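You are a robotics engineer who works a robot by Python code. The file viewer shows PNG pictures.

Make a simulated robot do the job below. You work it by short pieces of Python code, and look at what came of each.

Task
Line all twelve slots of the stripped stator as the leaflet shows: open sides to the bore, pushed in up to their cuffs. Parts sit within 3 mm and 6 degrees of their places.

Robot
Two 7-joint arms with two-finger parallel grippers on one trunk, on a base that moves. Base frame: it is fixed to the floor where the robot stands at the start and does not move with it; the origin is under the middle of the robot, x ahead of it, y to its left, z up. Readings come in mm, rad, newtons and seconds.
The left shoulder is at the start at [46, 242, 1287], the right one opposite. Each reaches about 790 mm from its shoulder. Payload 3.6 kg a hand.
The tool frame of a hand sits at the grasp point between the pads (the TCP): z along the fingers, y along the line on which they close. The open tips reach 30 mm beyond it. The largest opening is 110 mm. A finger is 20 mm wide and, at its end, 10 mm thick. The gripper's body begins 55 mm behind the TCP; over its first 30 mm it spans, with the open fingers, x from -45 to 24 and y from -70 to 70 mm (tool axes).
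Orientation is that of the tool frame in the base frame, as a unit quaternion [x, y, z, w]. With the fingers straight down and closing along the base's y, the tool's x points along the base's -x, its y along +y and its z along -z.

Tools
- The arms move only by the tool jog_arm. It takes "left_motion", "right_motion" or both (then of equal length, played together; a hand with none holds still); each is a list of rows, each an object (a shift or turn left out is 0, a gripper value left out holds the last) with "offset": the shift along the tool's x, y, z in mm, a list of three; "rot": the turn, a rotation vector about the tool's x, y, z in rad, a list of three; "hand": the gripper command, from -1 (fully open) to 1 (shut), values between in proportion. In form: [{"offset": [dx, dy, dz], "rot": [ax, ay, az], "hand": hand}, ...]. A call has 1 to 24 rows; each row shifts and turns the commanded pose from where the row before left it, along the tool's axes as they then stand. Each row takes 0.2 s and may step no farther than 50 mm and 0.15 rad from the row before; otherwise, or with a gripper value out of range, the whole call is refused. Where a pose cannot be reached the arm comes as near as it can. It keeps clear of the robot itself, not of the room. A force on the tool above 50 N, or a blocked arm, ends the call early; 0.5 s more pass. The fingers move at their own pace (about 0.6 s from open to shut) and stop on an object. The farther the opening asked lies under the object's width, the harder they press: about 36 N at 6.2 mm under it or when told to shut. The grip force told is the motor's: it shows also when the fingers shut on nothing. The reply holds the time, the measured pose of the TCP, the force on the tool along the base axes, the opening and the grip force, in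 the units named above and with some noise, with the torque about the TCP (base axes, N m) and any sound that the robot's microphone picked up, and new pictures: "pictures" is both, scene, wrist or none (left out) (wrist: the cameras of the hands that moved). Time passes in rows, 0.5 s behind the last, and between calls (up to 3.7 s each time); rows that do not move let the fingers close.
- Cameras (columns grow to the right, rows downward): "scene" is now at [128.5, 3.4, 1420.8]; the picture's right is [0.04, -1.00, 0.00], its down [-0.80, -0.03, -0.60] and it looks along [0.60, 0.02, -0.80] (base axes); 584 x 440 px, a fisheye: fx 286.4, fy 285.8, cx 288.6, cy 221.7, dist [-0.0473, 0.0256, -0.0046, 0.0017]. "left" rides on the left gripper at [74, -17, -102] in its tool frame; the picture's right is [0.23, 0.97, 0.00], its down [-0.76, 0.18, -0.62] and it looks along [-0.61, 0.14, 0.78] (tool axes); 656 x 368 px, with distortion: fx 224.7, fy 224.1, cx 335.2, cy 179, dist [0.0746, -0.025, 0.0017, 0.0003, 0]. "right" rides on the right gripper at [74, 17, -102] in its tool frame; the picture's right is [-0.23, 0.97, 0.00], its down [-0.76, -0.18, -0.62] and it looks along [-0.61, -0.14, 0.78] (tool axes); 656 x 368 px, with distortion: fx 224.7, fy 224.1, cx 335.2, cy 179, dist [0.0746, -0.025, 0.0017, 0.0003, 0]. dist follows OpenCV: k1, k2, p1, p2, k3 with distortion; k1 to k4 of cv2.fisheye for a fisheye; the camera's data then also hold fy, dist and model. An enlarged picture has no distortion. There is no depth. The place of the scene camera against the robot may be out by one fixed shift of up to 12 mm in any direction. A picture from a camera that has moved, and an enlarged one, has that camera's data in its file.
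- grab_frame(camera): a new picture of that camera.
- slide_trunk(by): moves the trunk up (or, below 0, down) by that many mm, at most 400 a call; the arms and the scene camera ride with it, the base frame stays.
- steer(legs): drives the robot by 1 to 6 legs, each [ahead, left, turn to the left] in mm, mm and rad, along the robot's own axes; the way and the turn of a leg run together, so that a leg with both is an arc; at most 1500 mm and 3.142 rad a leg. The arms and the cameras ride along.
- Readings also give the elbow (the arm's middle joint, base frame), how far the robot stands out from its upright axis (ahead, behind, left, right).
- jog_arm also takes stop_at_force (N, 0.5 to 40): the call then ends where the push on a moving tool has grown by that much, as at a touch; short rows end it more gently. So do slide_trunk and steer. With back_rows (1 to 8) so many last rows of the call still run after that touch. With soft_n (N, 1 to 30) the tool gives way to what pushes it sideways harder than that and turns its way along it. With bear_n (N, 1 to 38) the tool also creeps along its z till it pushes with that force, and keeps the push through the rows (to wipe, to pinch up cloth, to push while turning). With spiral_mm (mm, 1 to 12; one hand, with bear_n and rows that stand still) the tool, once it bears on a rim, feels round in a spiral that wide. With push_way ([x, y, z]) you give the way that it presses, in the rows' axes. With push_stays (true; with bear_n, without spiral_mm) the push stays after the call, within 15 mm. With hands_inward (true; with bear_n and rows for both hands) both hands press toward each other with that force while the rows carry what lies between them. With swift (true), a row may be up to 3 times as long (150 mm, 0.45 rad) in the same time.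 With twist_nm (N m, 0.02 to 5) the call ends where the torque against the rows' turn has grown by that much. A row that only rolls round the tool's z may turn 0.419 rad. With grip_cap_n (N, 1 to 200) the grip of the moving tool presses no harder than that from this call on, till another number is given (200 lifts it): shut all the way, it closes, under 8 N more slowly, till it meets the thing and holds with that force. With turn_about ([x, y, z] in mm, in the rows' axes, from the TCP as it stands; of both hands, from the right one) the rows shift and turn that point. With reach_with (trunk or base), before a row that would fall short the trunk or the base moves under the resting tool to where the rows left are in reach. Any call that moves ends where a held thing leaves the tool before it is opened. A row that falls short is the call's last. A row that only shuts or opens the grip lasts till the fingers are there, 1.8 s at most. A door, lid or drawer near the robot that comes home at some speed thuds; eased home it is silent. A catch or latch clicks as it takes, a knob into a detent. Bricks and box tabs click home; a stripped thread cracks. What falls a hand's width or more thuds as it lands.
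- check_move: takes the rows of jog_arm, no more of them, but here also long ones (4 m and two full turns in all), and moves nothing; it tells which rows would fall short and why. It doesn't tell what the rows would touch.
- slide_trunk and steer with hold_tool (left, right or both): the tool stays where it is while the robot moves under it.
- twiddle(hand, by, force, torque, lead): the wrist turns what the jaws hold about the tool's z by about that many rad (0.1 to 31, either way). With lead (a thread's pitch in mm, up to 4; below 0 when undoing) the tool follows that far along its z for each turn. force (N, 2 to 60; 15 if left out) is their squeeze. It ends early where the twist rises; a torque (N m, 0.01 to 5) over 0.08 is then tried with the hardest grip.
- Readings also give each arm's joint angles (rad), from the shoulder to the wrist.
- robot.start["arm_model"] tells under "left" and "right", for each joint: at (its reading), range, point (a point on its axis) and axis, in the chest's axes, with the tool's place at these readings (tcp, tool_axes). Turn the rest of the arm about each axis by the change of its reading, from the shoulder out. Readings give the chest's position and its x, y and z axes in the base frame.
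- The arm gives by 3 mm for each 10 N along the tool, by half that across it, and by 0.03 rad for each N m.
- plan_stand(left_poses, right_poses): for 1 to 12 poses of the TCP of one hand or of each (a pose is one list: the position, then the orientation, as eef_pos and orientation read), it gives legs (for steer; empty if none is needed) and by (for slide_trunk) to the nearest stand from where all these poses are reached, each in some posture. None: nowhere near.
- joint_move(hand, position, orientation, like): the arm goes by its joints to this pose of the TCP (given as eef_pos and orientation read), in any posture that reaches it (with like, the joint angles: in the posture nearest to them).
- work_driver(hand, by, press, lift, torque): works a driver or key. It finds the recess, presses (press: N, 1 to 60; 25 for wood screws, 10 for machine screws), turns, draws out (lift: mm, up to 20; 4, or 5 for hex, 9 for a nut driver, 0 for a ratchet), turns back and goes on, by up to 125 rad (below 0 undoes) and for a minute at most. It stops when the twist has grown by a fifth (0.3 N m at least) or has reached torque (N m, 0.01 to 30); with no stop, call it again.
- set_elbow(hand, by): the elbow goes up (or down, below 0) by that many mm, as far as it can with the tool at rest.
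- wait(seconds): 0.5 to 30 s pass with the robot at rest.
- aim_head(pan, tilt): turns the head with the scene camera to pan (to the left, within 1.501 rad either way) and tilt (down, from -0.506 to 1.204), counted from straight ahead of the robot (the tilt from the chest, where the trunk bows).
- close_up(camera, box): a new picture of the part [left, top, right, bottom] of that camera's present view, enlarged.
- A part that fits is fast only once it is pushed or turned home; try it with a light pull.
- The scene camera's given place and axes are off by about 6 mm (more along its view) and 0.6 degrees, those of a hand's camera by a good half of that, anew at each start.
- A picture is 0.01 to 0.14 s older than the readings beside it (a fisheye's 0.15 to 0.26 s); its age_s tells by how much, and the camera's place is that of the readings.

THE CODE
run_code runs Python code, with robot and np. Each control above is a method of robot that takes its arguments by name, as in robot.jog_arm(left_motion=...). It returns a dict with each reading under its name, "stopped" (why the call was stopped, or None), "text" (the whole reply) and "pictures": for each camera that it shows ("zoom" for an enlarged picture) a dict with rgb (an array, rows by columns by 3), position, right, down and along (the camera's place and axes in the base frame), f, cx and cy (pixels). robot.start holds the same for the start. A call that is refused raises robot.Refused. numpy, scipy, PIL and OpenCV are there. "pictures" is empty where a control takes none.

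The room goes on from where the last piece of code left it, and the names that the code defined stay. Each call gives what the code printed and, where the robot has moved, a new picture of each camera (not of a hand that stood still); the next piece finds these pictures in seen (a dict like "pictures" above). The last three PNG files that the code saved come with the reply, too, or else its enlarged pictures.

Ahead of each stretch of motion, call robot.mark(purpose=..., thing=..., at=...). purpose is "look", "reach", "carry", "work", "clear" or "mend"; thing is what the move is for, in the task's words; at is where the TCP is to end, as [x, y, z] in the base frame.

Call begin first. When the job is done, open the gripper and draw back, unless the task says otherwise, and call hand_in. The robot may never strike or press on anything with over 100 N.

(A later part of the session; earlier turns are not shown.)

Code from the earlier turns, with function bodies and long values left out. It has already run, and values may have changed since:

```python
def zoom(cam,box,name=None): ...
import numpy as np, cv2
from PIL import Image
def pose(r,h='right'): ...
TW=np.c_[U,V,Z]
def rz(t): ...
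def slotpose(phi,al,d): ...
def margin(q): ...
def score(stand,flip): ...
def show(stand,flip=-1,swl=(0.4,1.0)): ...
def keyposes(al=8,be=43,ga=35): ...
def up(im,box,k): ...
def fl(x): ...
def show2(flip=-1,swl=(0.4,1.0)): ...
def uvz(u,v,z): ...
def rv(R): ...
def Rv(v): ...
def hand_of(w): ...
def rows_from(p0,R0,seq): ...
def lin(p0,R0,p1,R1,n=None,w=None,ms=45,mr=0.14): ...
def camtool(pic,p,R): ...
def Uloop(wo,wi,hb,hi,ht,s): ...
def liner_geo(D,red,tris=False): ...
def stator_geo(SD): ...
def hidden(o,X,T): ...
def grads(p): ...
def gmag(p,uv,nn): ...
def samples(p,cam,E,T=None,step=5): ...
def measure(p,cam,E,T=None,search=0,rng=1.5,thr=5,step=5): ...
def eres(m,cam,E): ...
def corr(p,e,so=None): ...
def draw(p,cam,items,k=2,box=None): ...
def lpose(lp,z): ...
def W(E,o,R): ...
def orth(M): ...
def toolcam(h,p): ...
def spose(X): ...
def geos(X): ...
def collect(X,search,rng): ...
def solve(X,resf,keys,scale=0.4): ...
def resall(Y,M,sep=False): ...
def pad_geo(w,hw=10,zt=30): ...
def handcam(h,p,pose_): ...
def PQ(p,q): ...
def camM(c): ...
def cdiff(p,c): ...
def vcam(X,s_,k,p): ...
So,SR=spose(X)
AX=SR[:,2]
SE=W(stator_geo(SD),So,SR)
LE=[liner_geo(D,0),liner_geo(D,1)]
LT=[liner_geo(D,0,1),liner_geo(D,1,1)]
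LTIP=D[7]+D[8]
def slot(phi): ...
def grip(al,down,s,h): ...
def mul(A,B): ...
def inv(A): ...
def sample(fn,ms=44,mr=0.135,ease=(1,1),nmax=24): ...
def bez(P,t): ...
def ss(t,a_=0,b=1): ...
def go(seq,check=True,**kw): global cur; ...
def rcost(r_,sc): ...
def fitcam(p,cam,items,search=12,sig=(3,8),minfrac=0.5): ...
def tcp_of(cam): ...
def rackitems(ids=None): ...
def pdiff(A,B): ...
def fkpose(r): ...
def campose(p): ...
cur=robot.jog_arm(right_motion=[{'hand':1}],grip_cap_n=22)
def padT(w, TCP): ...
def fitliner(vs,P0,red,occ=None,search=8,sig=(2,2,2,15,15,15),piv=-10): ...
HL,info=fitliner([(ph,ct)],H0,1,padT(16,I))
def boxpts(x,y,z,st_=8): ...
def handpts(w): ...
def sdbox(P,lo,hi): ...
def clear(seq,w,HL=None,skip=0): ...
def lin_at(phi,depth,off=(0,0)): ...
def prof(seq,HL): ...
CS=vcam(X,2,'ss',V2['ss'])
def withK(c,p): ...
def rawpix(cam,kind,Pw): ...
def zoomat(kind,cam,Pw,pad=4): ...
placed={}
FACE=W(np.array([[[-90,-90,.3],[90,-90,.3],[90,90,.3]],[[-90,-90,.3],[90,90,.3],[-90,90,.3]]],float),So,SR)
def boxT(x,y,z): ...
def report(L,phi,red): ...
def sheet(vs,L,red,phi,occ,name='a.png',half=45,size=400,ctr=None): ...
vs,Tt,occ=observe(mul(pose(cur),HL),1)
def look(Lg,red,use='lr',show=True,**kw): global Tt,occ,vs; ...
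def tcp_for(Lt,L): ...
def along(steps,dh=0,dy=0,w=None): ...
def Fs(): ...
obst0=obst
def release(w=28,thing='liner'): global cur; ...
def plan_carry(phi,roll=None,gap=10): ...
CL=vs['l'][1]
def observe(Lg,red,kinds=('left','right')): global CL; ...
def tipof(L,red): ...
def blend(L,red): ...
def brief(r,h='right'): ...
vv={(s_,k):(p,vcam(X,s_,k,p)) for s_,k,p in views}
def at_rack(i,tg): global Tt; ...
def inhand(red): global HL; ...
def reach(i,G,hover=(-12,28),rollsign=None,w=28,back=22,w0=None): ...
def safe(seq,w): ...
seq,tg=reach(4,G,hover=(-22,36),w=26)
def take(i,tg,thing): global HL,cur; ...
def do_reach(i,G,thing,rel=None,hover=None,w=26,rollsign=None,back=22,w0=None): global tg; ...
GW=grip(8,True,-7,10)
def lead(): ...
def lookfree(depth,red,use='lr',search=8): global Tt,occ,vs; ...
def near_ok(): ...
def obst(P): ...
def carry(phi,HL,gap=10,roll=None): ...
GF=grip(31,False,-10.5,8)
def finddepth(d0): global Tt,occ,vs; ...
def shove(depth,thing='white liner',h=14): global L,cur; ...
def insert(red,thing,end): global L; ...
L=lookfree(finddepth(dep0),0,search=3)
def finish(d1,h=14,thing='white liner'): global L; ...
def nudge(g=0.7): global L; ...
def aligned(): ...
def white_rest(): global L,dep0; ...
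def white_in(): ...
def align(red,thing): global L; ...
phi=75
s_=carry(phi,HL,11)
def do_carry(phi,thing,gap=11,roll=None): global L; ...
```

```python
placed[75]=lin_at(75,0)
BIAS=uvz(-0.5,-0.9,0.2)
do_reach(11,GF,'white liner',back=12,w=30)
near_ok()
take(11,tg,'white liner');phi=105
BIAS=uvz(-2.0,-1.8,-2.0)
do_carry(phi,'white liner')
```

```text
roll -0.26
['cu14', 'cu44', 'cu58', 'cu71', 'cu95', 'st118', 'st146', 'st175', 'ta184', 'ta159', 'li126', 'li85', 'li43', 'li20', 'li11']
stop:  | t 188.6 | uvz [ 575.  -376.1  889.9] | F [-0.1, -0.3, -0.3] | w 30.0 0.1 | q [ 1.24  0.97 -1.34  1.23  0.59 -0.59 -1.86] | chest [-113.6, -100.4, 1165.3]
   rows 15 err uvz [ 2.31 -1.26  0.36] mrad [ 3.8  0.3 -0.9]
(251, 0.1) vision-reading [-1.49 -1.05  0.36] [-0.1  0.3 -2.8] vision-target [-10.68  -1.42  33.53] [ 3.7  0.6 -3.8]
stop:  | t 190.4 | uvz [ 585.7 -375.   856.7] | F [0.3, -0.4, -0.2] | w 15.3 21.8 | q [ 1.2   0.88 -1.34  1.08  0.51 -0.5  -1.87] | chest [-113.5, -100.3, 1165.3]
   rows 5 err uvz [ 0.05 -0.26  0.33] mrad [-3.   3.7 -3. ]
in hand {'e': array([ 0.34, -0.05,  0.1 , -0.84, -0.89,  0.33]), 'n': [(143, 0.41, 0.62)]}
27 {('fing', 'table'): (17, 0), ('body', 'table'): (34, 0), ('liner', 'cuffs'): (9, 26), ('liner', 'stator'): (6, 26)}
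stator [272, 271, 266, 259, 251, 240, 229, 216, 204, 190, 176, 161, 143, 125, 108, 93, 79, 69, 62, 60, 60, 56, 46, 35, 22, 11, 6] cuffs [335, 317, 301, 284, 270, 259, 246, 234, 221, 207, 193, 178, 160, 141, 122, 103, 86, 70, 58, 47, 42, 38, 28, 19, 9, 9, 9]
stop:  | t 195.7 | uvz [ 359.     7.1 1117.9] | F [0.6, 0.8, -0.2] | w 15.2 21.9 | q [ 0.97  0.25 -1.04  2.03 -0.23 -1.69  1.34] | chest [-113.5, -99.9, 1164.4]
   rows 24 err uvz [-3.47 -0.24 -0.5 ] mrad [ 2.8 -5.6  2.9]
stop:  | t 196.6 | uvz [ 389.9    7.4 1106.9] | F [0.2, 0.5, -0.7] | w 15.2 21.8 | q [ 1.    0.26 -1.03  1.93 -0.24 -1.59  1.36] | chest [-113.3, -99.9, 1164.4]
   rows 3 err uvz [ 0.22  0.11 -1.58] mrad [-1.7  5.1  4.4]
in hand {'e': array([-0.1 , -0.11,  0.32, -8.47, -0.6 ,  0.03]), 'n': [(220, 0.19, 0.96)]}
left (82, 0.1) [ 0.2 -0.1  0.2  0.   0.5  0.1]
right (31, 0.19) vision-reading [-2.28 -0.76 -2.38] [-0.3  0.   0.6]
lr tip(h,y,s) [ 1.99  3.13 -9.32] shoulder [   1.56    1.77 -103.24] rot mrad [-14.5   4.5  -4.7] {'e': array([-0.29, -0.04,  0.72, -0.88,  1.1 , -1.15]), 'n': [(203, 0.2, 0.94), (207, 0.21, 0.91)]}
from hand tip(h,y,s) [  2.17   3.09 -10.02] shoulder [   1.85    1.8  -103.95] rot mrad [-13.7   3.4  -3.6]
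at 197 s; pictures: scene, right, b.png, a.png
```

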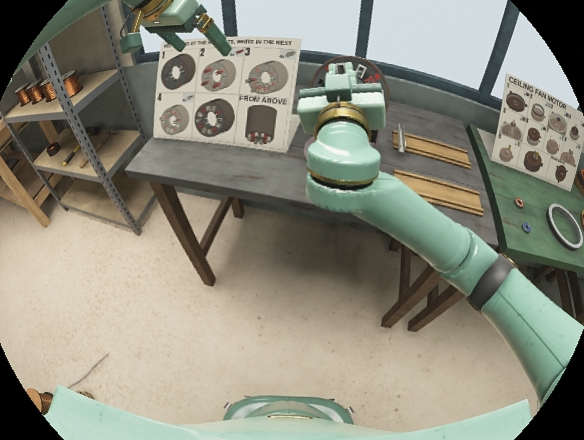

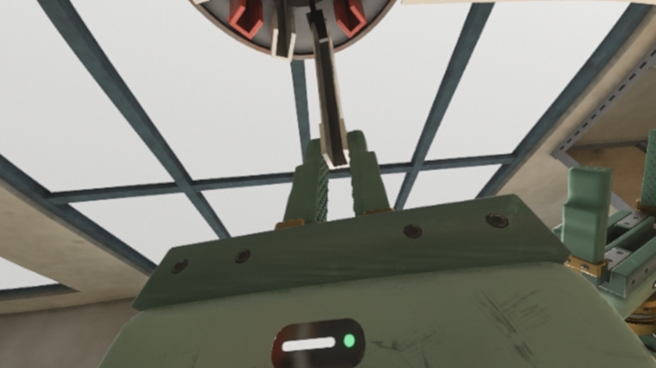

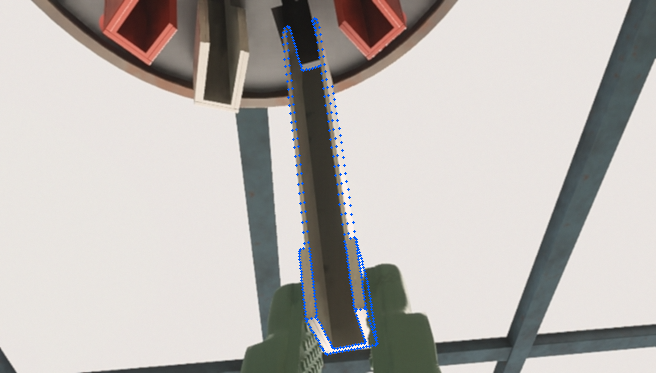

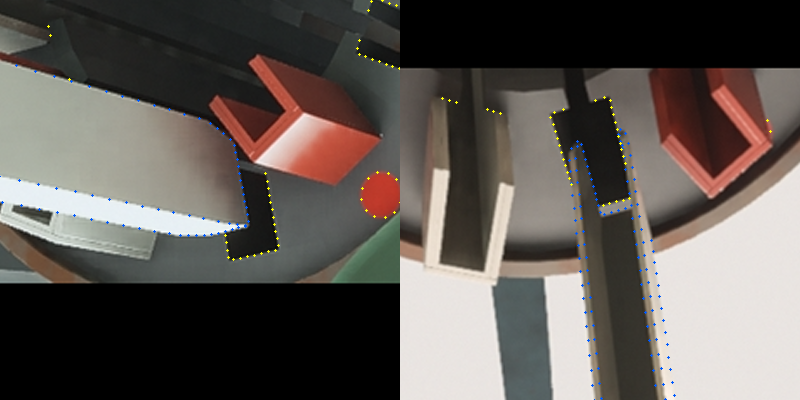

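```python
white_in()
```

```text
[16.551  0.121 -5.78 ]
stop:  | t 197.4 | uvz [ 397.9    6.6 1106.4] | F [-0.6, 0.0, 0.4] | w 15.2 22.2 | q [ 1.01  0.27 -1.04  1.9  -0.24 -1.59  1.39] | chest [-113.6, -100.0, 1165.2]
   rows 2 err uvz [0.99 0.3  0.71] mrad [ 3.   2.1 -3.7]
left (81, 0.1) [-0.  -0.   0.   0.1 -0.1 -0.2]
right (30, 0.17) vision-reading [-2.09 -1.73 -2.64] [-0.4  0.3  0.1]
lr tip(h,y,s) [ 0.7  -0.73 -1.71] shoulder [  0.34  -0.93 -95.65] rot mrad [-2.2  3.8  0.9] {'e': array([ 0.03,  0.04,  0.41, -0.59,  0.07, -2.5 ]), 'n': [(188, 0.2, 0.95), (207, 0.21, 0.92)]}
stop:  | t 201.0 | uvz [ 467.6    8.8 1080.7] | F [0.3, -0.2, 0.6] | w 15.2 21.6 | q [ 1.1   0.28 -1.08  1.62 -0.33 -1.37  1.49] | chest [-113.4, -100.2, 1164.6]
   rows 7 err uvz [-0.25  1.3  -0.2 ] mrad [-3.  -6.9 -3.6]
F [-0.5 -0.5 -0. ] [-0.02, 0.0, -0.09]
left (63, 0.1) [-0.2  0.  -0.  -0.1 -0.3 -0.1]
right (53, 0.16) vision-reading [-0.82 -1.81 -2.51] [-0.4  0.   0.2]
lr tip(h,y,s) [-0.04 -0.03 73.33] shoulder [ -0.55   0.75 -20.6 ] rot mrad [ 8.3  5.4 -4.4] {'e': array([ 0.18, -0.05,  0.26,  2.09, 11.26, -3.83]), 'n': [(71, 0.21, 0.92), (69, 0.17, 0.84)]}
released 23.4 None
left (73, 0.11) [ 0.2 -0.1  0.2 -0.1  0.3  0.2]
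right (54, 0.19) vision-reading [-1.38 -0.54 -2.19] [ 0.1 -0.1  0.5]
depth 16.0 [3.8 4.1 4.6 4.1 4.  4.1 4.4 5.4 8.2 5.8 3.7 3.2 3. ]
stop:  | t 202.3 | uvz [ 454.3    7.6 1089.7] | F [-0.3, 0.2, -0.5] | w 23.4 0.1 | q [ 1.08  0.28 -1.06  1.68 -0.31 -1.41  1.46] | chest [-113.5, -100.0, 1164.6]
   rows 2 err uvz [-0.16 -1.3   2.45] mrad [-0.2  1.7  2.9]
left (76, 0.1) [-0.2  0.1 -0.1 -0.2 -0.5 -0. ]
right (52, 0.11) vision-reading [-1.42 -0.48 -3.54] [-0.3  0.3  0.5]
depth 14.5 [3.3 3.6 3.5 3.7 4.  4.3 4.6 5.9 5.8 4.5]
left (75, 0.1) [-0.  -0.   0.  -0.1 -0.   0.1]
right (52, 0.17) vision-reading [-1.41 -0.48 -3.53] [-0.3  0.2  0.5]
lr tip(h,y,s) [ 0.49  0.46 78.5 ] shoulder [  0.45   0.37 -15.43] rot mrad [-0.9  0.4  0.2] [(67, 0.14, 0.84), (92, 0.19, 0.87)]
leading tip edge [ 13.1   0.5 -42.2]
stop: stopped in row 6 (right hand): the force on the tool changed by as much as was asked; the  | t 205.0 | uvz [ 472.2    9.5 1082.5] | F [-4.2, -2.3, 0.2] | w 5.1 0.1 | q [ 1.11  0.27 -1.08  1.6  -0.33 -1.36  1.5 ] | chest [-114.1, -100.3, 1164.3]
   rows 6 err uvz [-7.54  1.27  3.25] mrad [ 1.3 -0.   1.5]
F [ 1.5 -0.1 -4.5]
left (61, 0.1) [-0.  -0.1 -0.2  0.2 -0.2 -0. ]
right (39, 0.1) vision-reading [-1.62 -1.37 -3.33] [-0.6  0.1 -0.1]
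lr tip(h,y,s) [ 0.25  0.36 94.07] shoulder [0.33 0.4  0.13] rot mrad [ 0.4 -0.9  1.3] [(56, 0.23, 0.9), (49, 0.11, 0.83)]
leading tip edge [ 13.3   1.7 -23.2]
at 205 s; pictures: scene, right, a.png
```

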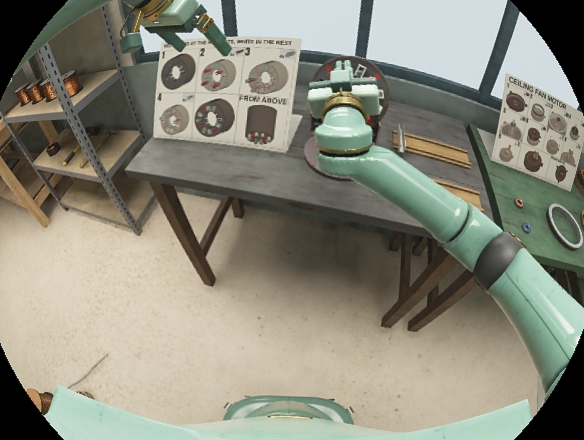

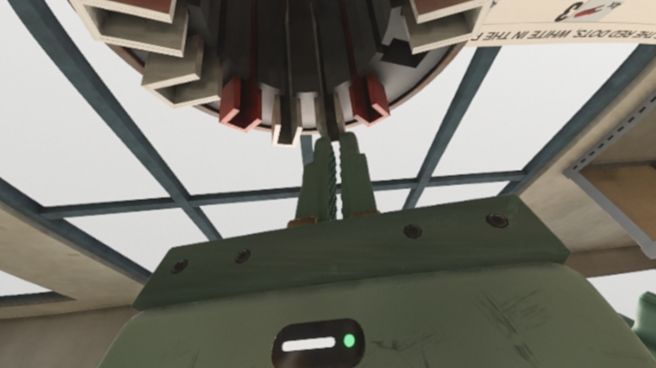

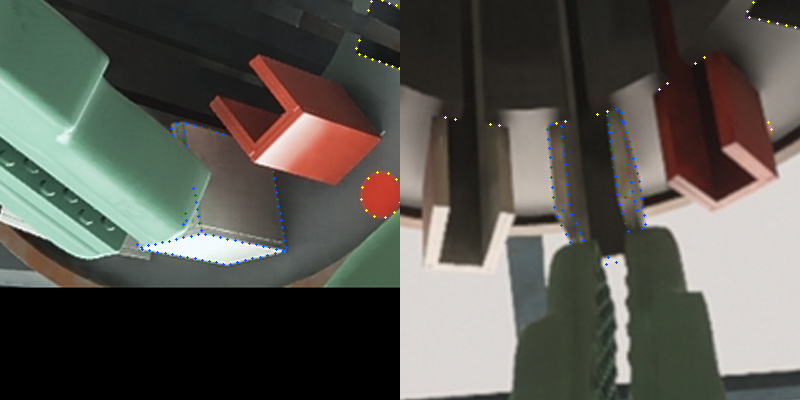

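```python
placed[105]=lin_at(105,0)
def boxE(x,y,z):
    c=np.array([[i,j,k] for i in x for j in y for k in z],float)
    return np.array([(c[i],c[j]) for i in range(8) for j in range(i) if bin(i^j).count('1')==1])
p=zoom('scene',[295,55,395,165]);c=withK(CS,p)
i1=draw(p,c,[(W(boxE((-25,25),(-66,66),(-115,-70)),*Tt),None,(255,0,255)),(W(boxE((-48,48),(-48,48),(-240,-115)),*Tt),None,(0,0,255))],1)
p,c=vv[(1,'ss')];i2=draw(p,c,[(W(boxE((-78,78),(53,110),(8,90)),So,SR),None,(0,255,255))],1)
Image.fromarray(np.hstack([i1,i2])).save('a.png')
p,c=vv[(0,'rs')];i3=draw(p,c,[(W(boxE((-78,78),(53,110),(8,90)),So,SR),None,(0,255,255)),(W(boxE((-90,90),(50,125),(0,150)),So,SR),None,(255,255,0))],1)
p,c=vv[(2,'ls')];i4=draw(p,c,[(W(boxE((-78,78),(53,110),(8,90)),So,SR),None,(0,255,255)),(W(boxE((-90,90),(50,125),(0,150)),So,SR),None,(255,255,0))],1)
Image.fromarray(np.hstack([i3,i4])).save('b.png')
BIAS=uvz(-0.5,-0.9,0.2)
seq,tg=reach(6,GF,hover=(-12,33),rollsign=-1,w=28,back=12);print(len(seq));safe(seq+[tg],28)
print({k:{a_:round(float(b)) for a_,b in obst(W(v,*tg)).items() if b<60} for k,v in handpts(26).items()})
```

```text
roll -2.86
24
['cu13', 'cu45', 'cu54', 'cu56', 'cu56', 'cu55', 'cu56', 'cu58', 'cu65', 'st69', 'st75', 'st79', 'st78', 'st79', 'st80', 'st82', 'st80', 'st67', 'cr55', 'cr40', 'cr28', 'cr15', 'cr5', 'cr3', 'li-8']
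{'fing': {'cradle': 42, 'base': 34, 'table': 11, 'liners': -8}, 'body': {'stator': 35, 'cradle': 4, 'base': 32, 'table': 27, 'cuffs': 52}, 'cam': {'stator': 58, 'cradle': 55}}
at 205 s; pictures: a.png, b.png
```

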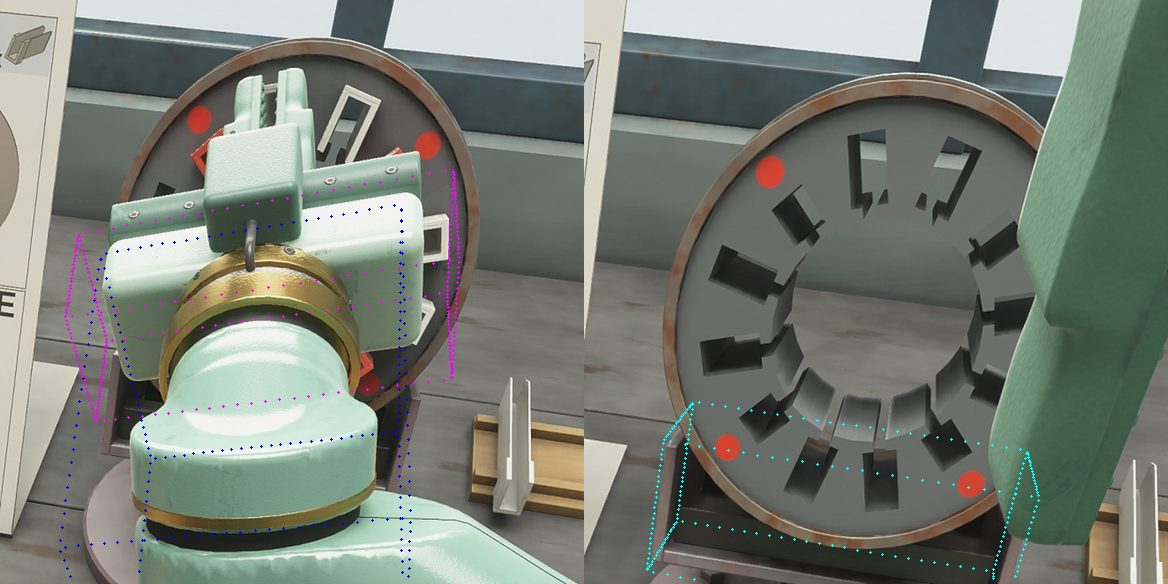

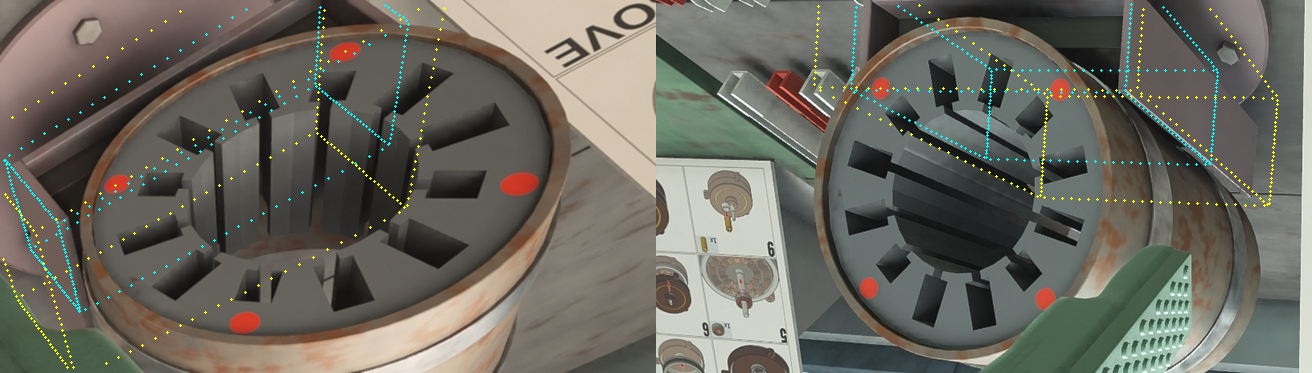

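```python
def handpts(w):
    return {'fing':np.vstack([boxpts((-10,10),(-w/2-10,w/2+10),(5,30),5),boxpts((-10,10),(-w/2-15,w/2+15),(-55,5))]),
      'body':np.vstack([boxpts((-20,20),(-58,58),(-70,-55)),boxpts((-25,25),(-58,58),(-115,-70)),boxpts((-47,-25),(-25,25),(-115,-63)),boxpts((-48,48),(-48,48),(-240,-115),12)]),
      'cam':boxpts((50,102),(-15,50),(-135,-88))}
def obst(P):
    o=obst0(P);q=(P-So)@SR
    o['cradle']=sdbox(q,(-79,50,2),(79,120,120)).min()
    o['cuffs']=min(sdbox((P-v[0])@v[1],(-1.6,-8,-22),(15 if k%90==45 else 23,8,0)).min() for k,v in placed.items())
    return o
do_reach(6,GF,'white liner',back=12,rollsign=-1,w=28)
```

```text
roll -2.86
['cu13', 'cu45', 'cu54', 'cu56', 'cu56', 'cu55', 'cu56', 'cu58', 'cu65', 'st69', 'st75', 'st79', 'st78', 'st79', 'st80', 'st82', 'st83', 'st73', 'st64', 'st57', 'cr47', 'st33', 'li20', 'li11']
stop:  | t 210.2 | uvz [ 573.6 -164.7  887.9] | F [-0.3, 1.1, 0.6] | w 28.1 0.1 | q [ 1.52  0.56 -1.79  1.22  0.59 -0.96 -1.28] | chest [-113.4, -100.2, 1165.1]
   rows 24 err uvz [ 0.63  0.36 -1.64] mrad [1.9 0.7 2.1]
(253, 0.17) vision-reading [-1.87 -1.57  1.09] [-0.3  0.2 -5.5] vision-target [-12.74  -0.31  32.26] [ 1.6  0.9 -3.5]
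at 210 s; pictures: scene, right, a.png
```

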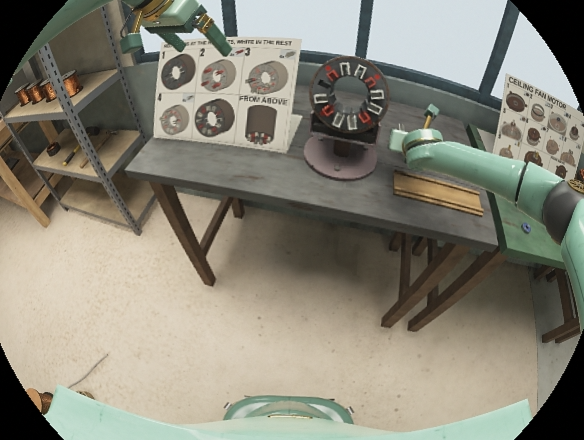

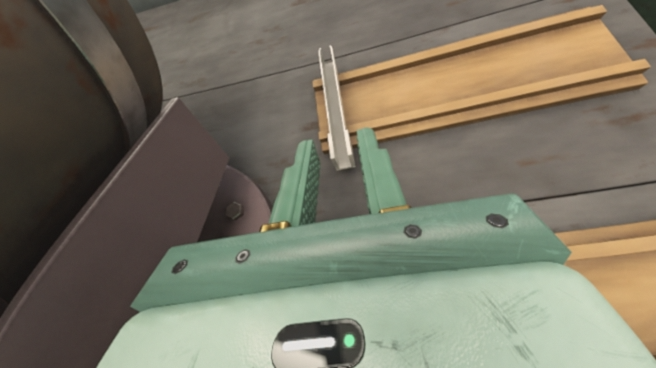

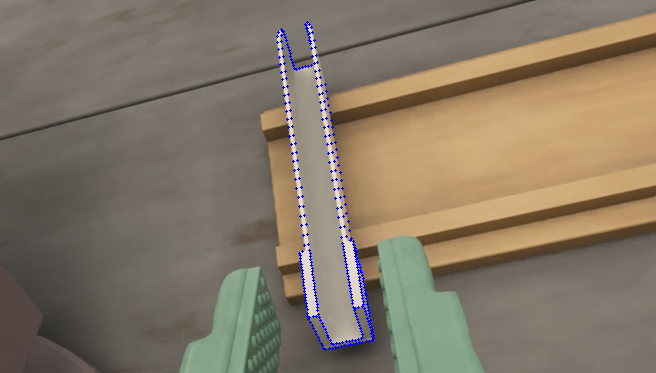

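```python
take(6,tg,'white liner');phi=165
BIAS=uvz(-1.2,-2.2,-1.0)
def carry(phi,HL,gap=10,roll=None):
    def at(g):L1=lin_at(phi,LTIP+g,(0.3,0));return (L1[0]-BIAS,L1[1])
    L0=mul(pose(cur),HL);L1=at(40);Hi=inv(HL)
    roll=np.radians((270-phi+180)%360-180) if roll is None else roll
    d=rv(L0[1].T@L1[1]@rz(-roll));s1=L1[0]@TW
    ctrl=[L0[0],L0[0]+uvz(-15,-35,110),uvz(420,-240,s1[2]),uvz(325,-160,s1[2]+15),L1[0]-30*AX,L1[0]]
    f=lambda t:mul((bez(ctrl,t),L0[1]@Rv(d*ss(t,0.08,0.9))@rz(roll*ss(t,0.03,0.95))),Hi)+(None,)
    s=sample(f,ms=46,mr=0.145,ease=(1,0))
    if np.linalg.norm(s[-1][0]-s[-2][0])>28:
        t=next(t for t in np.linspace(1,0,200) if np.linalg.norm(f(t)[0]-s[-1][0])>14);s.insert(-1,f(t))
    return s+[mul(at(g),Hi)+(None,) for g in (27,gap+5,gap)]
s_=carry(phi,HL,11);m=safe(s_,16)
if m>20:do_carry(phi,'white liner')
```

```text
stop:  | t 212.0 | uvz [ 587.7 -166.8  856.5] | F [-0.2, -0.2, -0.1] | w 15.6 19.5 | q [ 1.46  0.48 -1.8   1.04  0.52 -0.83 -1.3 ] | chest [-113.5, -100.1, 1165.1]
   rows 5 err uvz [ 1.27 -2.41  0.86] mrad [0.  3.  0.1]
in hand {'e': array([ 1.87, -0.2 , -0.16,  0.09, -0.06,  0.6 ]), 'n': [(225, 0.1, 0.98)]}
['ta30', 'st41', 'st50', 'st71', 'st86', 'st86', 'st95', 'cu105', 'cu112', 'cu120', 'cu124', 'cu127', 'cu133', 'cu138', 'cu135', 'le115', 'le107', 'cu102', 'cu91', 'cu86']
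20 {('fing', 'table'): (17, 0), ('body', 'stator'): (36, 0), ('body', 'cradle'): (26, 0), ('body', 'base'): (39, 0), ('body', 'table'): (33, 0), ('liner', 'stator'): (6, 19), ('liner', 'cuffs'): (9, 19)}
stator [82, 88, 93, 95, 94, 89, 81, 71, 57, 45, 39, 44, 53, 57, 54, 45, 35, 22, 11, 6] cuffs [181, 155, 135, 122, 114, 108, 99, 88, 74, 58, 41, 30, 35, 39, 37, 28, 19, 10, 9, 9]
stop:  | t 216.2 | uvz [ 378.8   41.  1076.5] | F [0.1, 0.4, 0.9] | w 15.6 19.5 | q [ 1.41  0.5  -1.38  2.01  0.4  -1.42  0.58] | chest [-113.4, -99.9, 1164.3]
   rows 20 err uvz [-1.02  1.4  -1.48] mrad [-3.9 -0.4 -1.8]
in hand {'e': array([-0.12, -0.05,  0.2 , -0.38, -1.55,  0.87]), 'n': [(219, 0.19, 0.95)]}
left (56, 0.11) [ 0.2 -0.   0.2  0.   0.7 -0.1]
right (30, 0.17) vision-reading [-2.27 -1.63 -1.68] [-0.2  0.3  0.6]
lr tip(h,y,s) [ -1.12   3.05 -11.71] shoulder [  -1.47    3.15 -105.65] rot mrad [ 1.   3.7 -5. ] {'e': array([-0.55,  0.05,  0.3 ,  0.66,  2.78, -2.44]), 'n': [(206, 0.29, 0.91), (215, 0.21, 0.95)]}
from hand tip(h,y,s) [ -0.86   3.1  -11.98] shoulder [  -0.95    3.13 -105.92] rot mrad [ 0.4  0.9 -2.6]
at 216 s; pictures: scene, right, b.png, a.png
```

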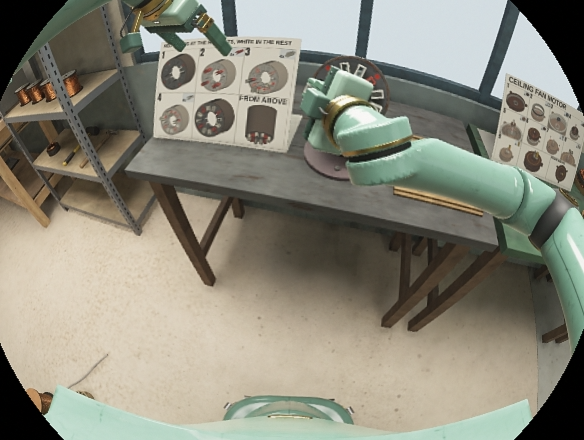

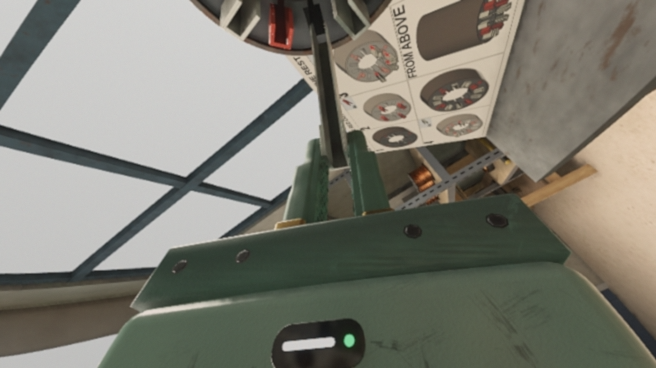

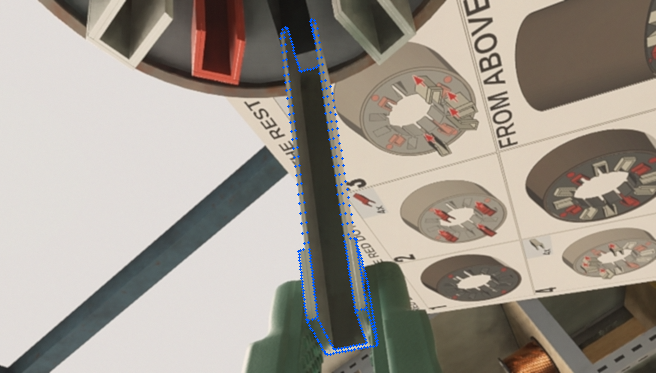

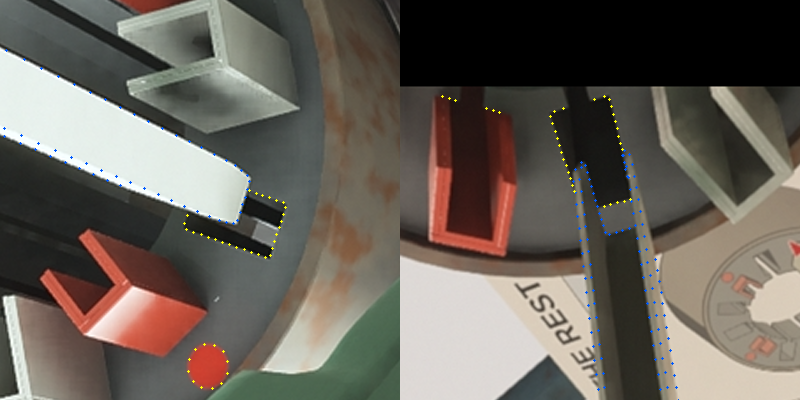

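```python
white_in()
```

```text
[15.594  0.226 -4.179]
stop:  | t 216.9 | uvz [ 387.    38.2 1076.1] | F [1.5, 0.2, -0.1] | w 15.6 18.7 | q [ 1.42  0.51 -1.38  1.99  0.39 -1.38  0.56] | chest [-113.4, -99.9, 1164.3]
   rows 2 err uvz [-1.26 -0.68  0.79] mrad [-2.8 -0.1 -0.5]
left (57, 0.11) [-0.1  0.  -0.   0.   0.  -0.2]
right (23, 0.35) vision-reading [-2.34 -1.43 -2.5 ] [-0.7  0.6  0.6]
lr tip(h,y,s) [ 0.95  0.69 -3.36] shoulder [  0.34   0.7  -97.29] rot mrad [0.1 6.5 1.6] {'e': array([-0.93, -0.22,  0.6 , -0.01,  5.44,  4.69]), 'n': [(237, 0.29, 0.92), (216, 0.2, 0.97)]}
stop:  | t 220.3 | uvz [ 456.2   39.5 1050.8] | F [-0.3, 1.8, 0.5] | w 15.6 19.7 | q [ 1.44  0.49 -1.42  1.72  0.26 -1.06  0.5 ] | chest [-113.9, -98.7, 1163.0]
   rows 6 err uvz [-1.06  1.05 -0.59] mrad [-0.1 -0.9  2.8]
F [-1.9 -0.1  0.2] [0.04, -0.05, 0.07]
left (41, 0.17) [ 0.1 -0.   0.   0.2  0.2 -0. ]
right (40, 0.18) vision-reading [-0.89 -2.53 -1.78] [ 0.9  0.3 -0.2]
lr tip(h,y,s) [-0.11  0.21 70.94] shoulder [  0.49  -0.12 -22.99] rot mrad [-3.5 -6.4  2.8] {'e': array([ 0.05, -0.08,  0.06, -4.01, -1.69,  3.92]), 'n': [(99, 0.19, 0.79), (92, 0.19, 0.96)]}
released 23.7 None
left (49, 0.11) [-0.1  0.  -0.   0.  -0.1 -0.1]
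right (39, 0.21) vision-reading [-0.83 -1.85 -2.18] [0.7 0.6 0.2]
depth 16.5 [4.2 4.3 4.4 4.6 4.9 5.3 6.  7.  7.3 6.3 5.9 4.8 4.6 4.4]
stop:  | t 222.1 | uvz [ 441.1   40.7 1056. ] | F [-0.2, -0.2, -0.1] | w 23.7 0.2 | q [ 1.44  0.49 -1.43  1.77  0.29 -1.13  0.53] | chest [-114.7, -100.1, 1163.6]
   rows 2 err uvz [-1.55  1.48 -1.08] mrad [0. 0. 0.]
left (44, 0.19) [ 0.1 -0.1  0.   0.3  0.1  0. ]
right (29, 0.11) vision-reading [ 0.38 -2.05 -2.46] [ 0.1  0.5 -0.3]
depth 1.0 [7.8 8.3 6.8 6.4 5.7 5.2 4.9 4.4 4.1 3.7 3.5]
left (36, 0.1) [ 0.  -0.   0.1  0.1  0.1  0. ]
right (27, 0.11) vision-reading [ 0.41 -2.06 -2.48] [ 0.1  0.6 -0.3]
lr tip(h,y,s) [ 0.31  0.45 93.74] shoulder [ 0.23  0.44 -0.19] rot mrad [-0.1  0.8 -2.6] [(112, 0.21, 0.71), (92, 0.21, 0.92)]
leading tip edge [ 14.6   1.  -41.7]
HOME by itself
at 222 s; pictures: scene, right, a.png
```

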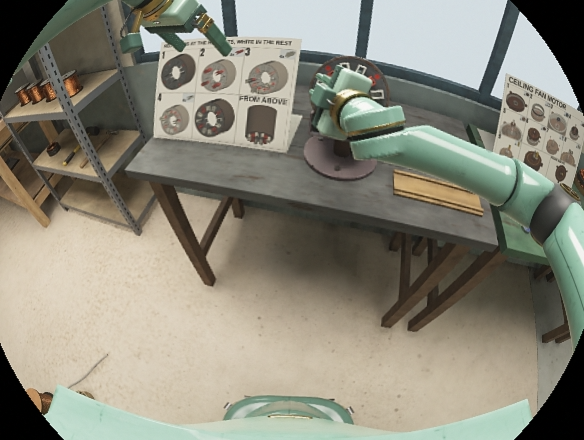

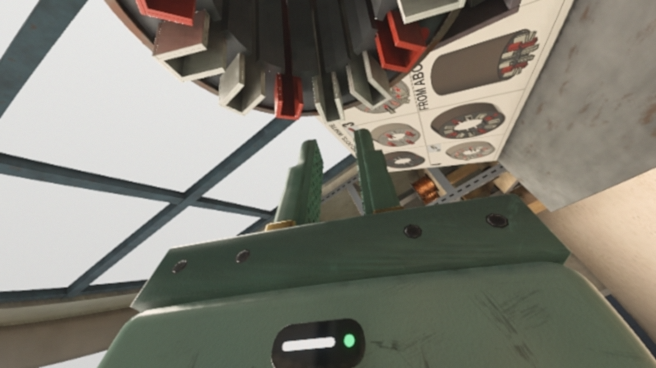

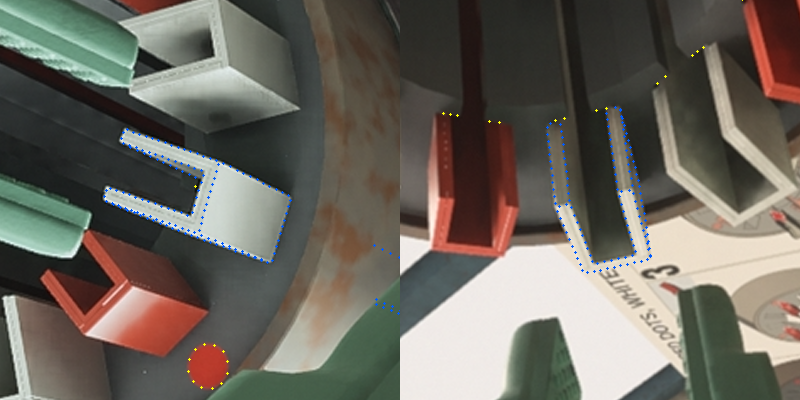

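```python
placed[165]=lin_at(165,0)
p0,R0=pose(cur);p1=uvz(350,-150,1040)
seq=sample(lambda t:(bez([p0,p0-90*AX,p1+uvz(-10,70,20),p1],t),R0,110 if t>0.08 else None))
assert safe(seq,110)>15
robot.mark(purpose='clear',thing='lined stator',at=fl(p1))
go(seq)
allT=np.concatenate([FACE]+[W(LT[k%90==45],*v) for k,v in placed.items()])
pts_=np.vstack([SE.reshape(-1,3),SE.reshape(-1,3)-25*AX]);fv=[]
for kind,c in (('scene',CS),('left',CL)):
    p=zoomat(kind,c,pts_);c0=withK(c,p)
    c,info=fitcam(p,c0,[(SE,allT)],6,(1,2),0.2);print(kind,info,cdiff(c0,c).round(1));fv.append((p,c))
for k in sorted(placed):
    red=k%90==45;oc=np.concatenate([FACE]+[W(LT[j%90==45],*v) for j,v in placed.items() if j!=k])
    L2,info=fitliner(fv,placed[k],red,oc,search=5,sig=(1,1,6,8,8,40));print(k,'red  ' if red else 'white',report(L2,k,red).split('shoulder')[1],info['n'])
it=[(W(LE[k%90==45],*v),allT,(0,90,255)) for k,v in placed.items()]
Image.fromarray(fv[0][0]['rgb']).save('a.png');Image.fromarray(draw(*fv[1],it,2,(120,0,540,373))[::-1,::-1]).save('b.png')
zoom('scene',[130,20,540,270],'c.png');
```

```text
['cu38', 'cu72', 'cu94', 'cu105', 'cu108', 'cu114', 'cu121', 'cu123']
stop:  | t 224.4 | uvz [ 351.7 -149.9 1039.9] | F [0.1, 1.0, -0.6] | w 110.2 0.1 | q [ 1.26  1.19 -1.4   2.37  0.1  -1.    0.62] | chest [-114.6, -100.2, 1163.3]
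   rows 8 err uvz [ 1.71  0.15 -0.1 ] mrad [ 1.  -6.4  3.5]
scene (76, 0.16) [-0.2  0.  -0.8  0.7 -0.  -0.1]
left (37, 0.09) [-0.2  0.2 -0.1  0.  -0.3 -0.3]
15 white  [ 0.37 -0.49  0.18] rot mrad [ 1.5  1.4 -4.2] [(98, 0.22, 0.92), (97, 0.19, 0.92)]
45 red    [ 0.39 -0.53  0.23] rot mrad [ 0.8  2.1 -3.3] [(78, 0.3, 0.97), (84, 0.21, 0.98)]
75 white  [ 0.15 -0.26  0.22] rot mrad [ 0.  -2.3  0.3] [(105, 0.11, 1.0), (78, 0.18, 0.88)]
105 white  [0.32 0.46 0.24] rot mrad [-0.1 -1.2 -0.9] [(101, 0.11, 0.91), (92, 0.19, 0.97)]
135 red    [0.35 0.51 0.23] rot mrad [-0.9  1.6  4.2] [(75, 0.3, 0.95), (83, 0.11, 0.77)]
165 white  [0.3  0.48 0.18] rot mrad [-0.5  0.9  0.6] [(93, 0.22, 0.91), (102, 0.18, 0.71)]
195 white  [-0.49  0.48  0.15] rot mrad [-1.5  3.2 -2.8] [(91, 0.18, 0.91), (105, 0.24, 0.69)]
225 red    [-0.68  0.5   0.27] rot mrad [-1.8 -0.6  0.4] [(64, 0.17, 0.86), (77, 0.28, 0.82)]
255 white  [-0.58  0.49  0.21] rot mrad [-0.8  1.3  0.3] [(79, 0.1, 0.96), (85, 0.21, 0.87)]
285 white  [-0.58 -0.5   0.22] rot mrad [ 0.3  1.4 -0.1] [(95, 0.11, 0.96), (106, 0.11, 0.97)]
315 red    [-0.62 -0.48  0.2 ] rot mrad [2.1 0.8 3.3] [(71, 0.16, 0.93), (91, 0.1, 0.96)]
345 white  [-0.33 -0.51  0.17] rot mrad [ 4.   0.  -1.4] [(83, 0.18, 0.81), (112, 0.19, 0.99)]
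at 224 s; pictures: scene, right, a.png, b.png, c.png
```

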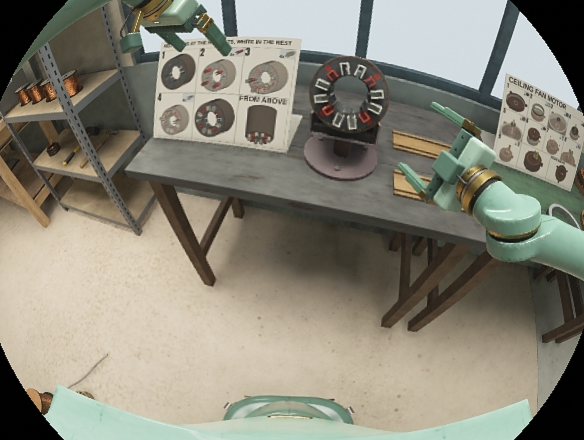

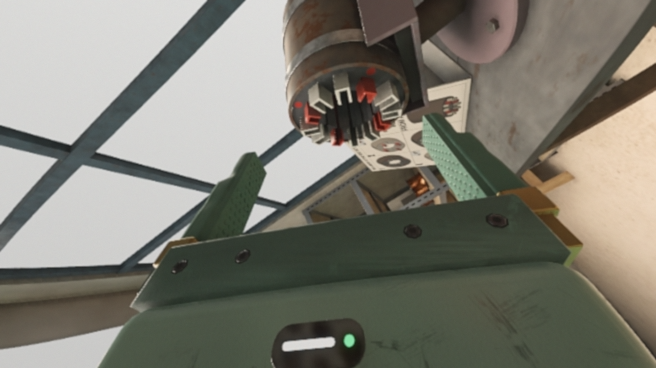

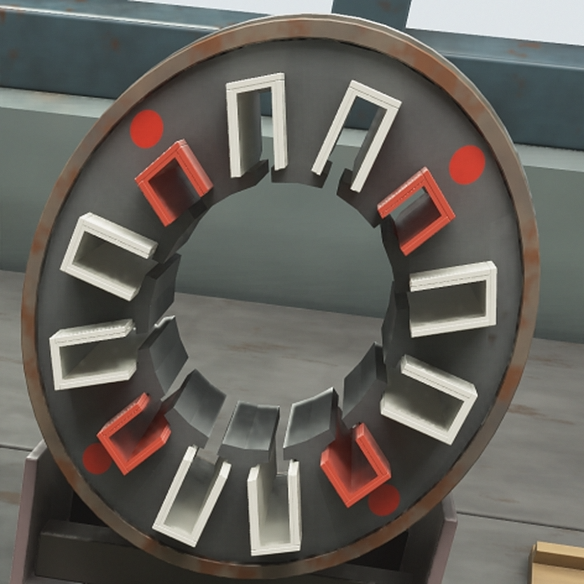

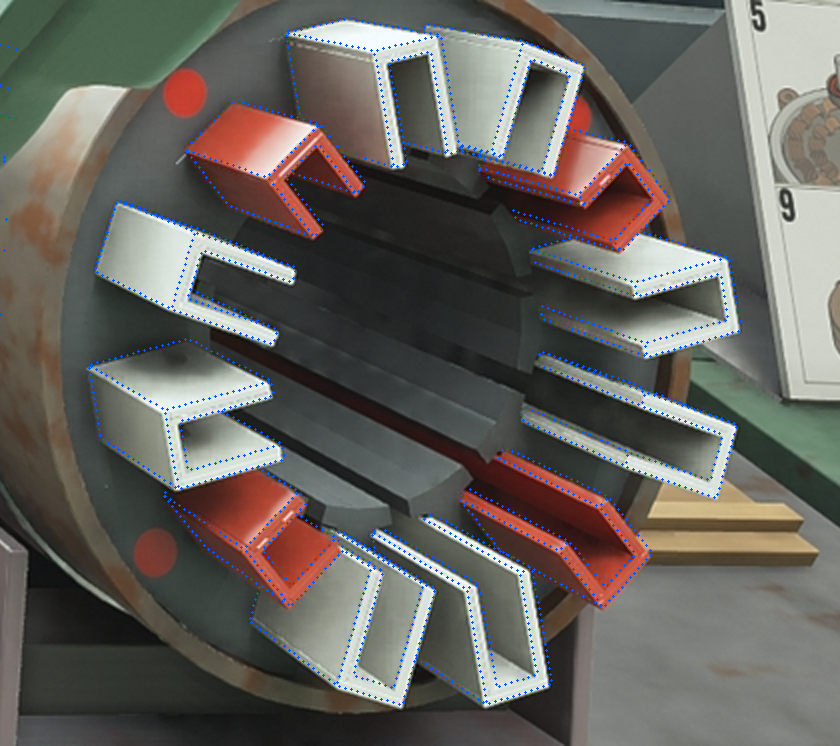

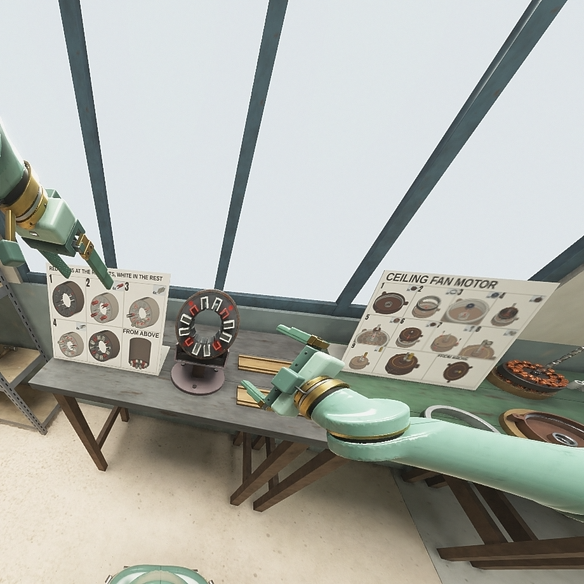

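Request:
hand_in()

```text
Handed in.
```

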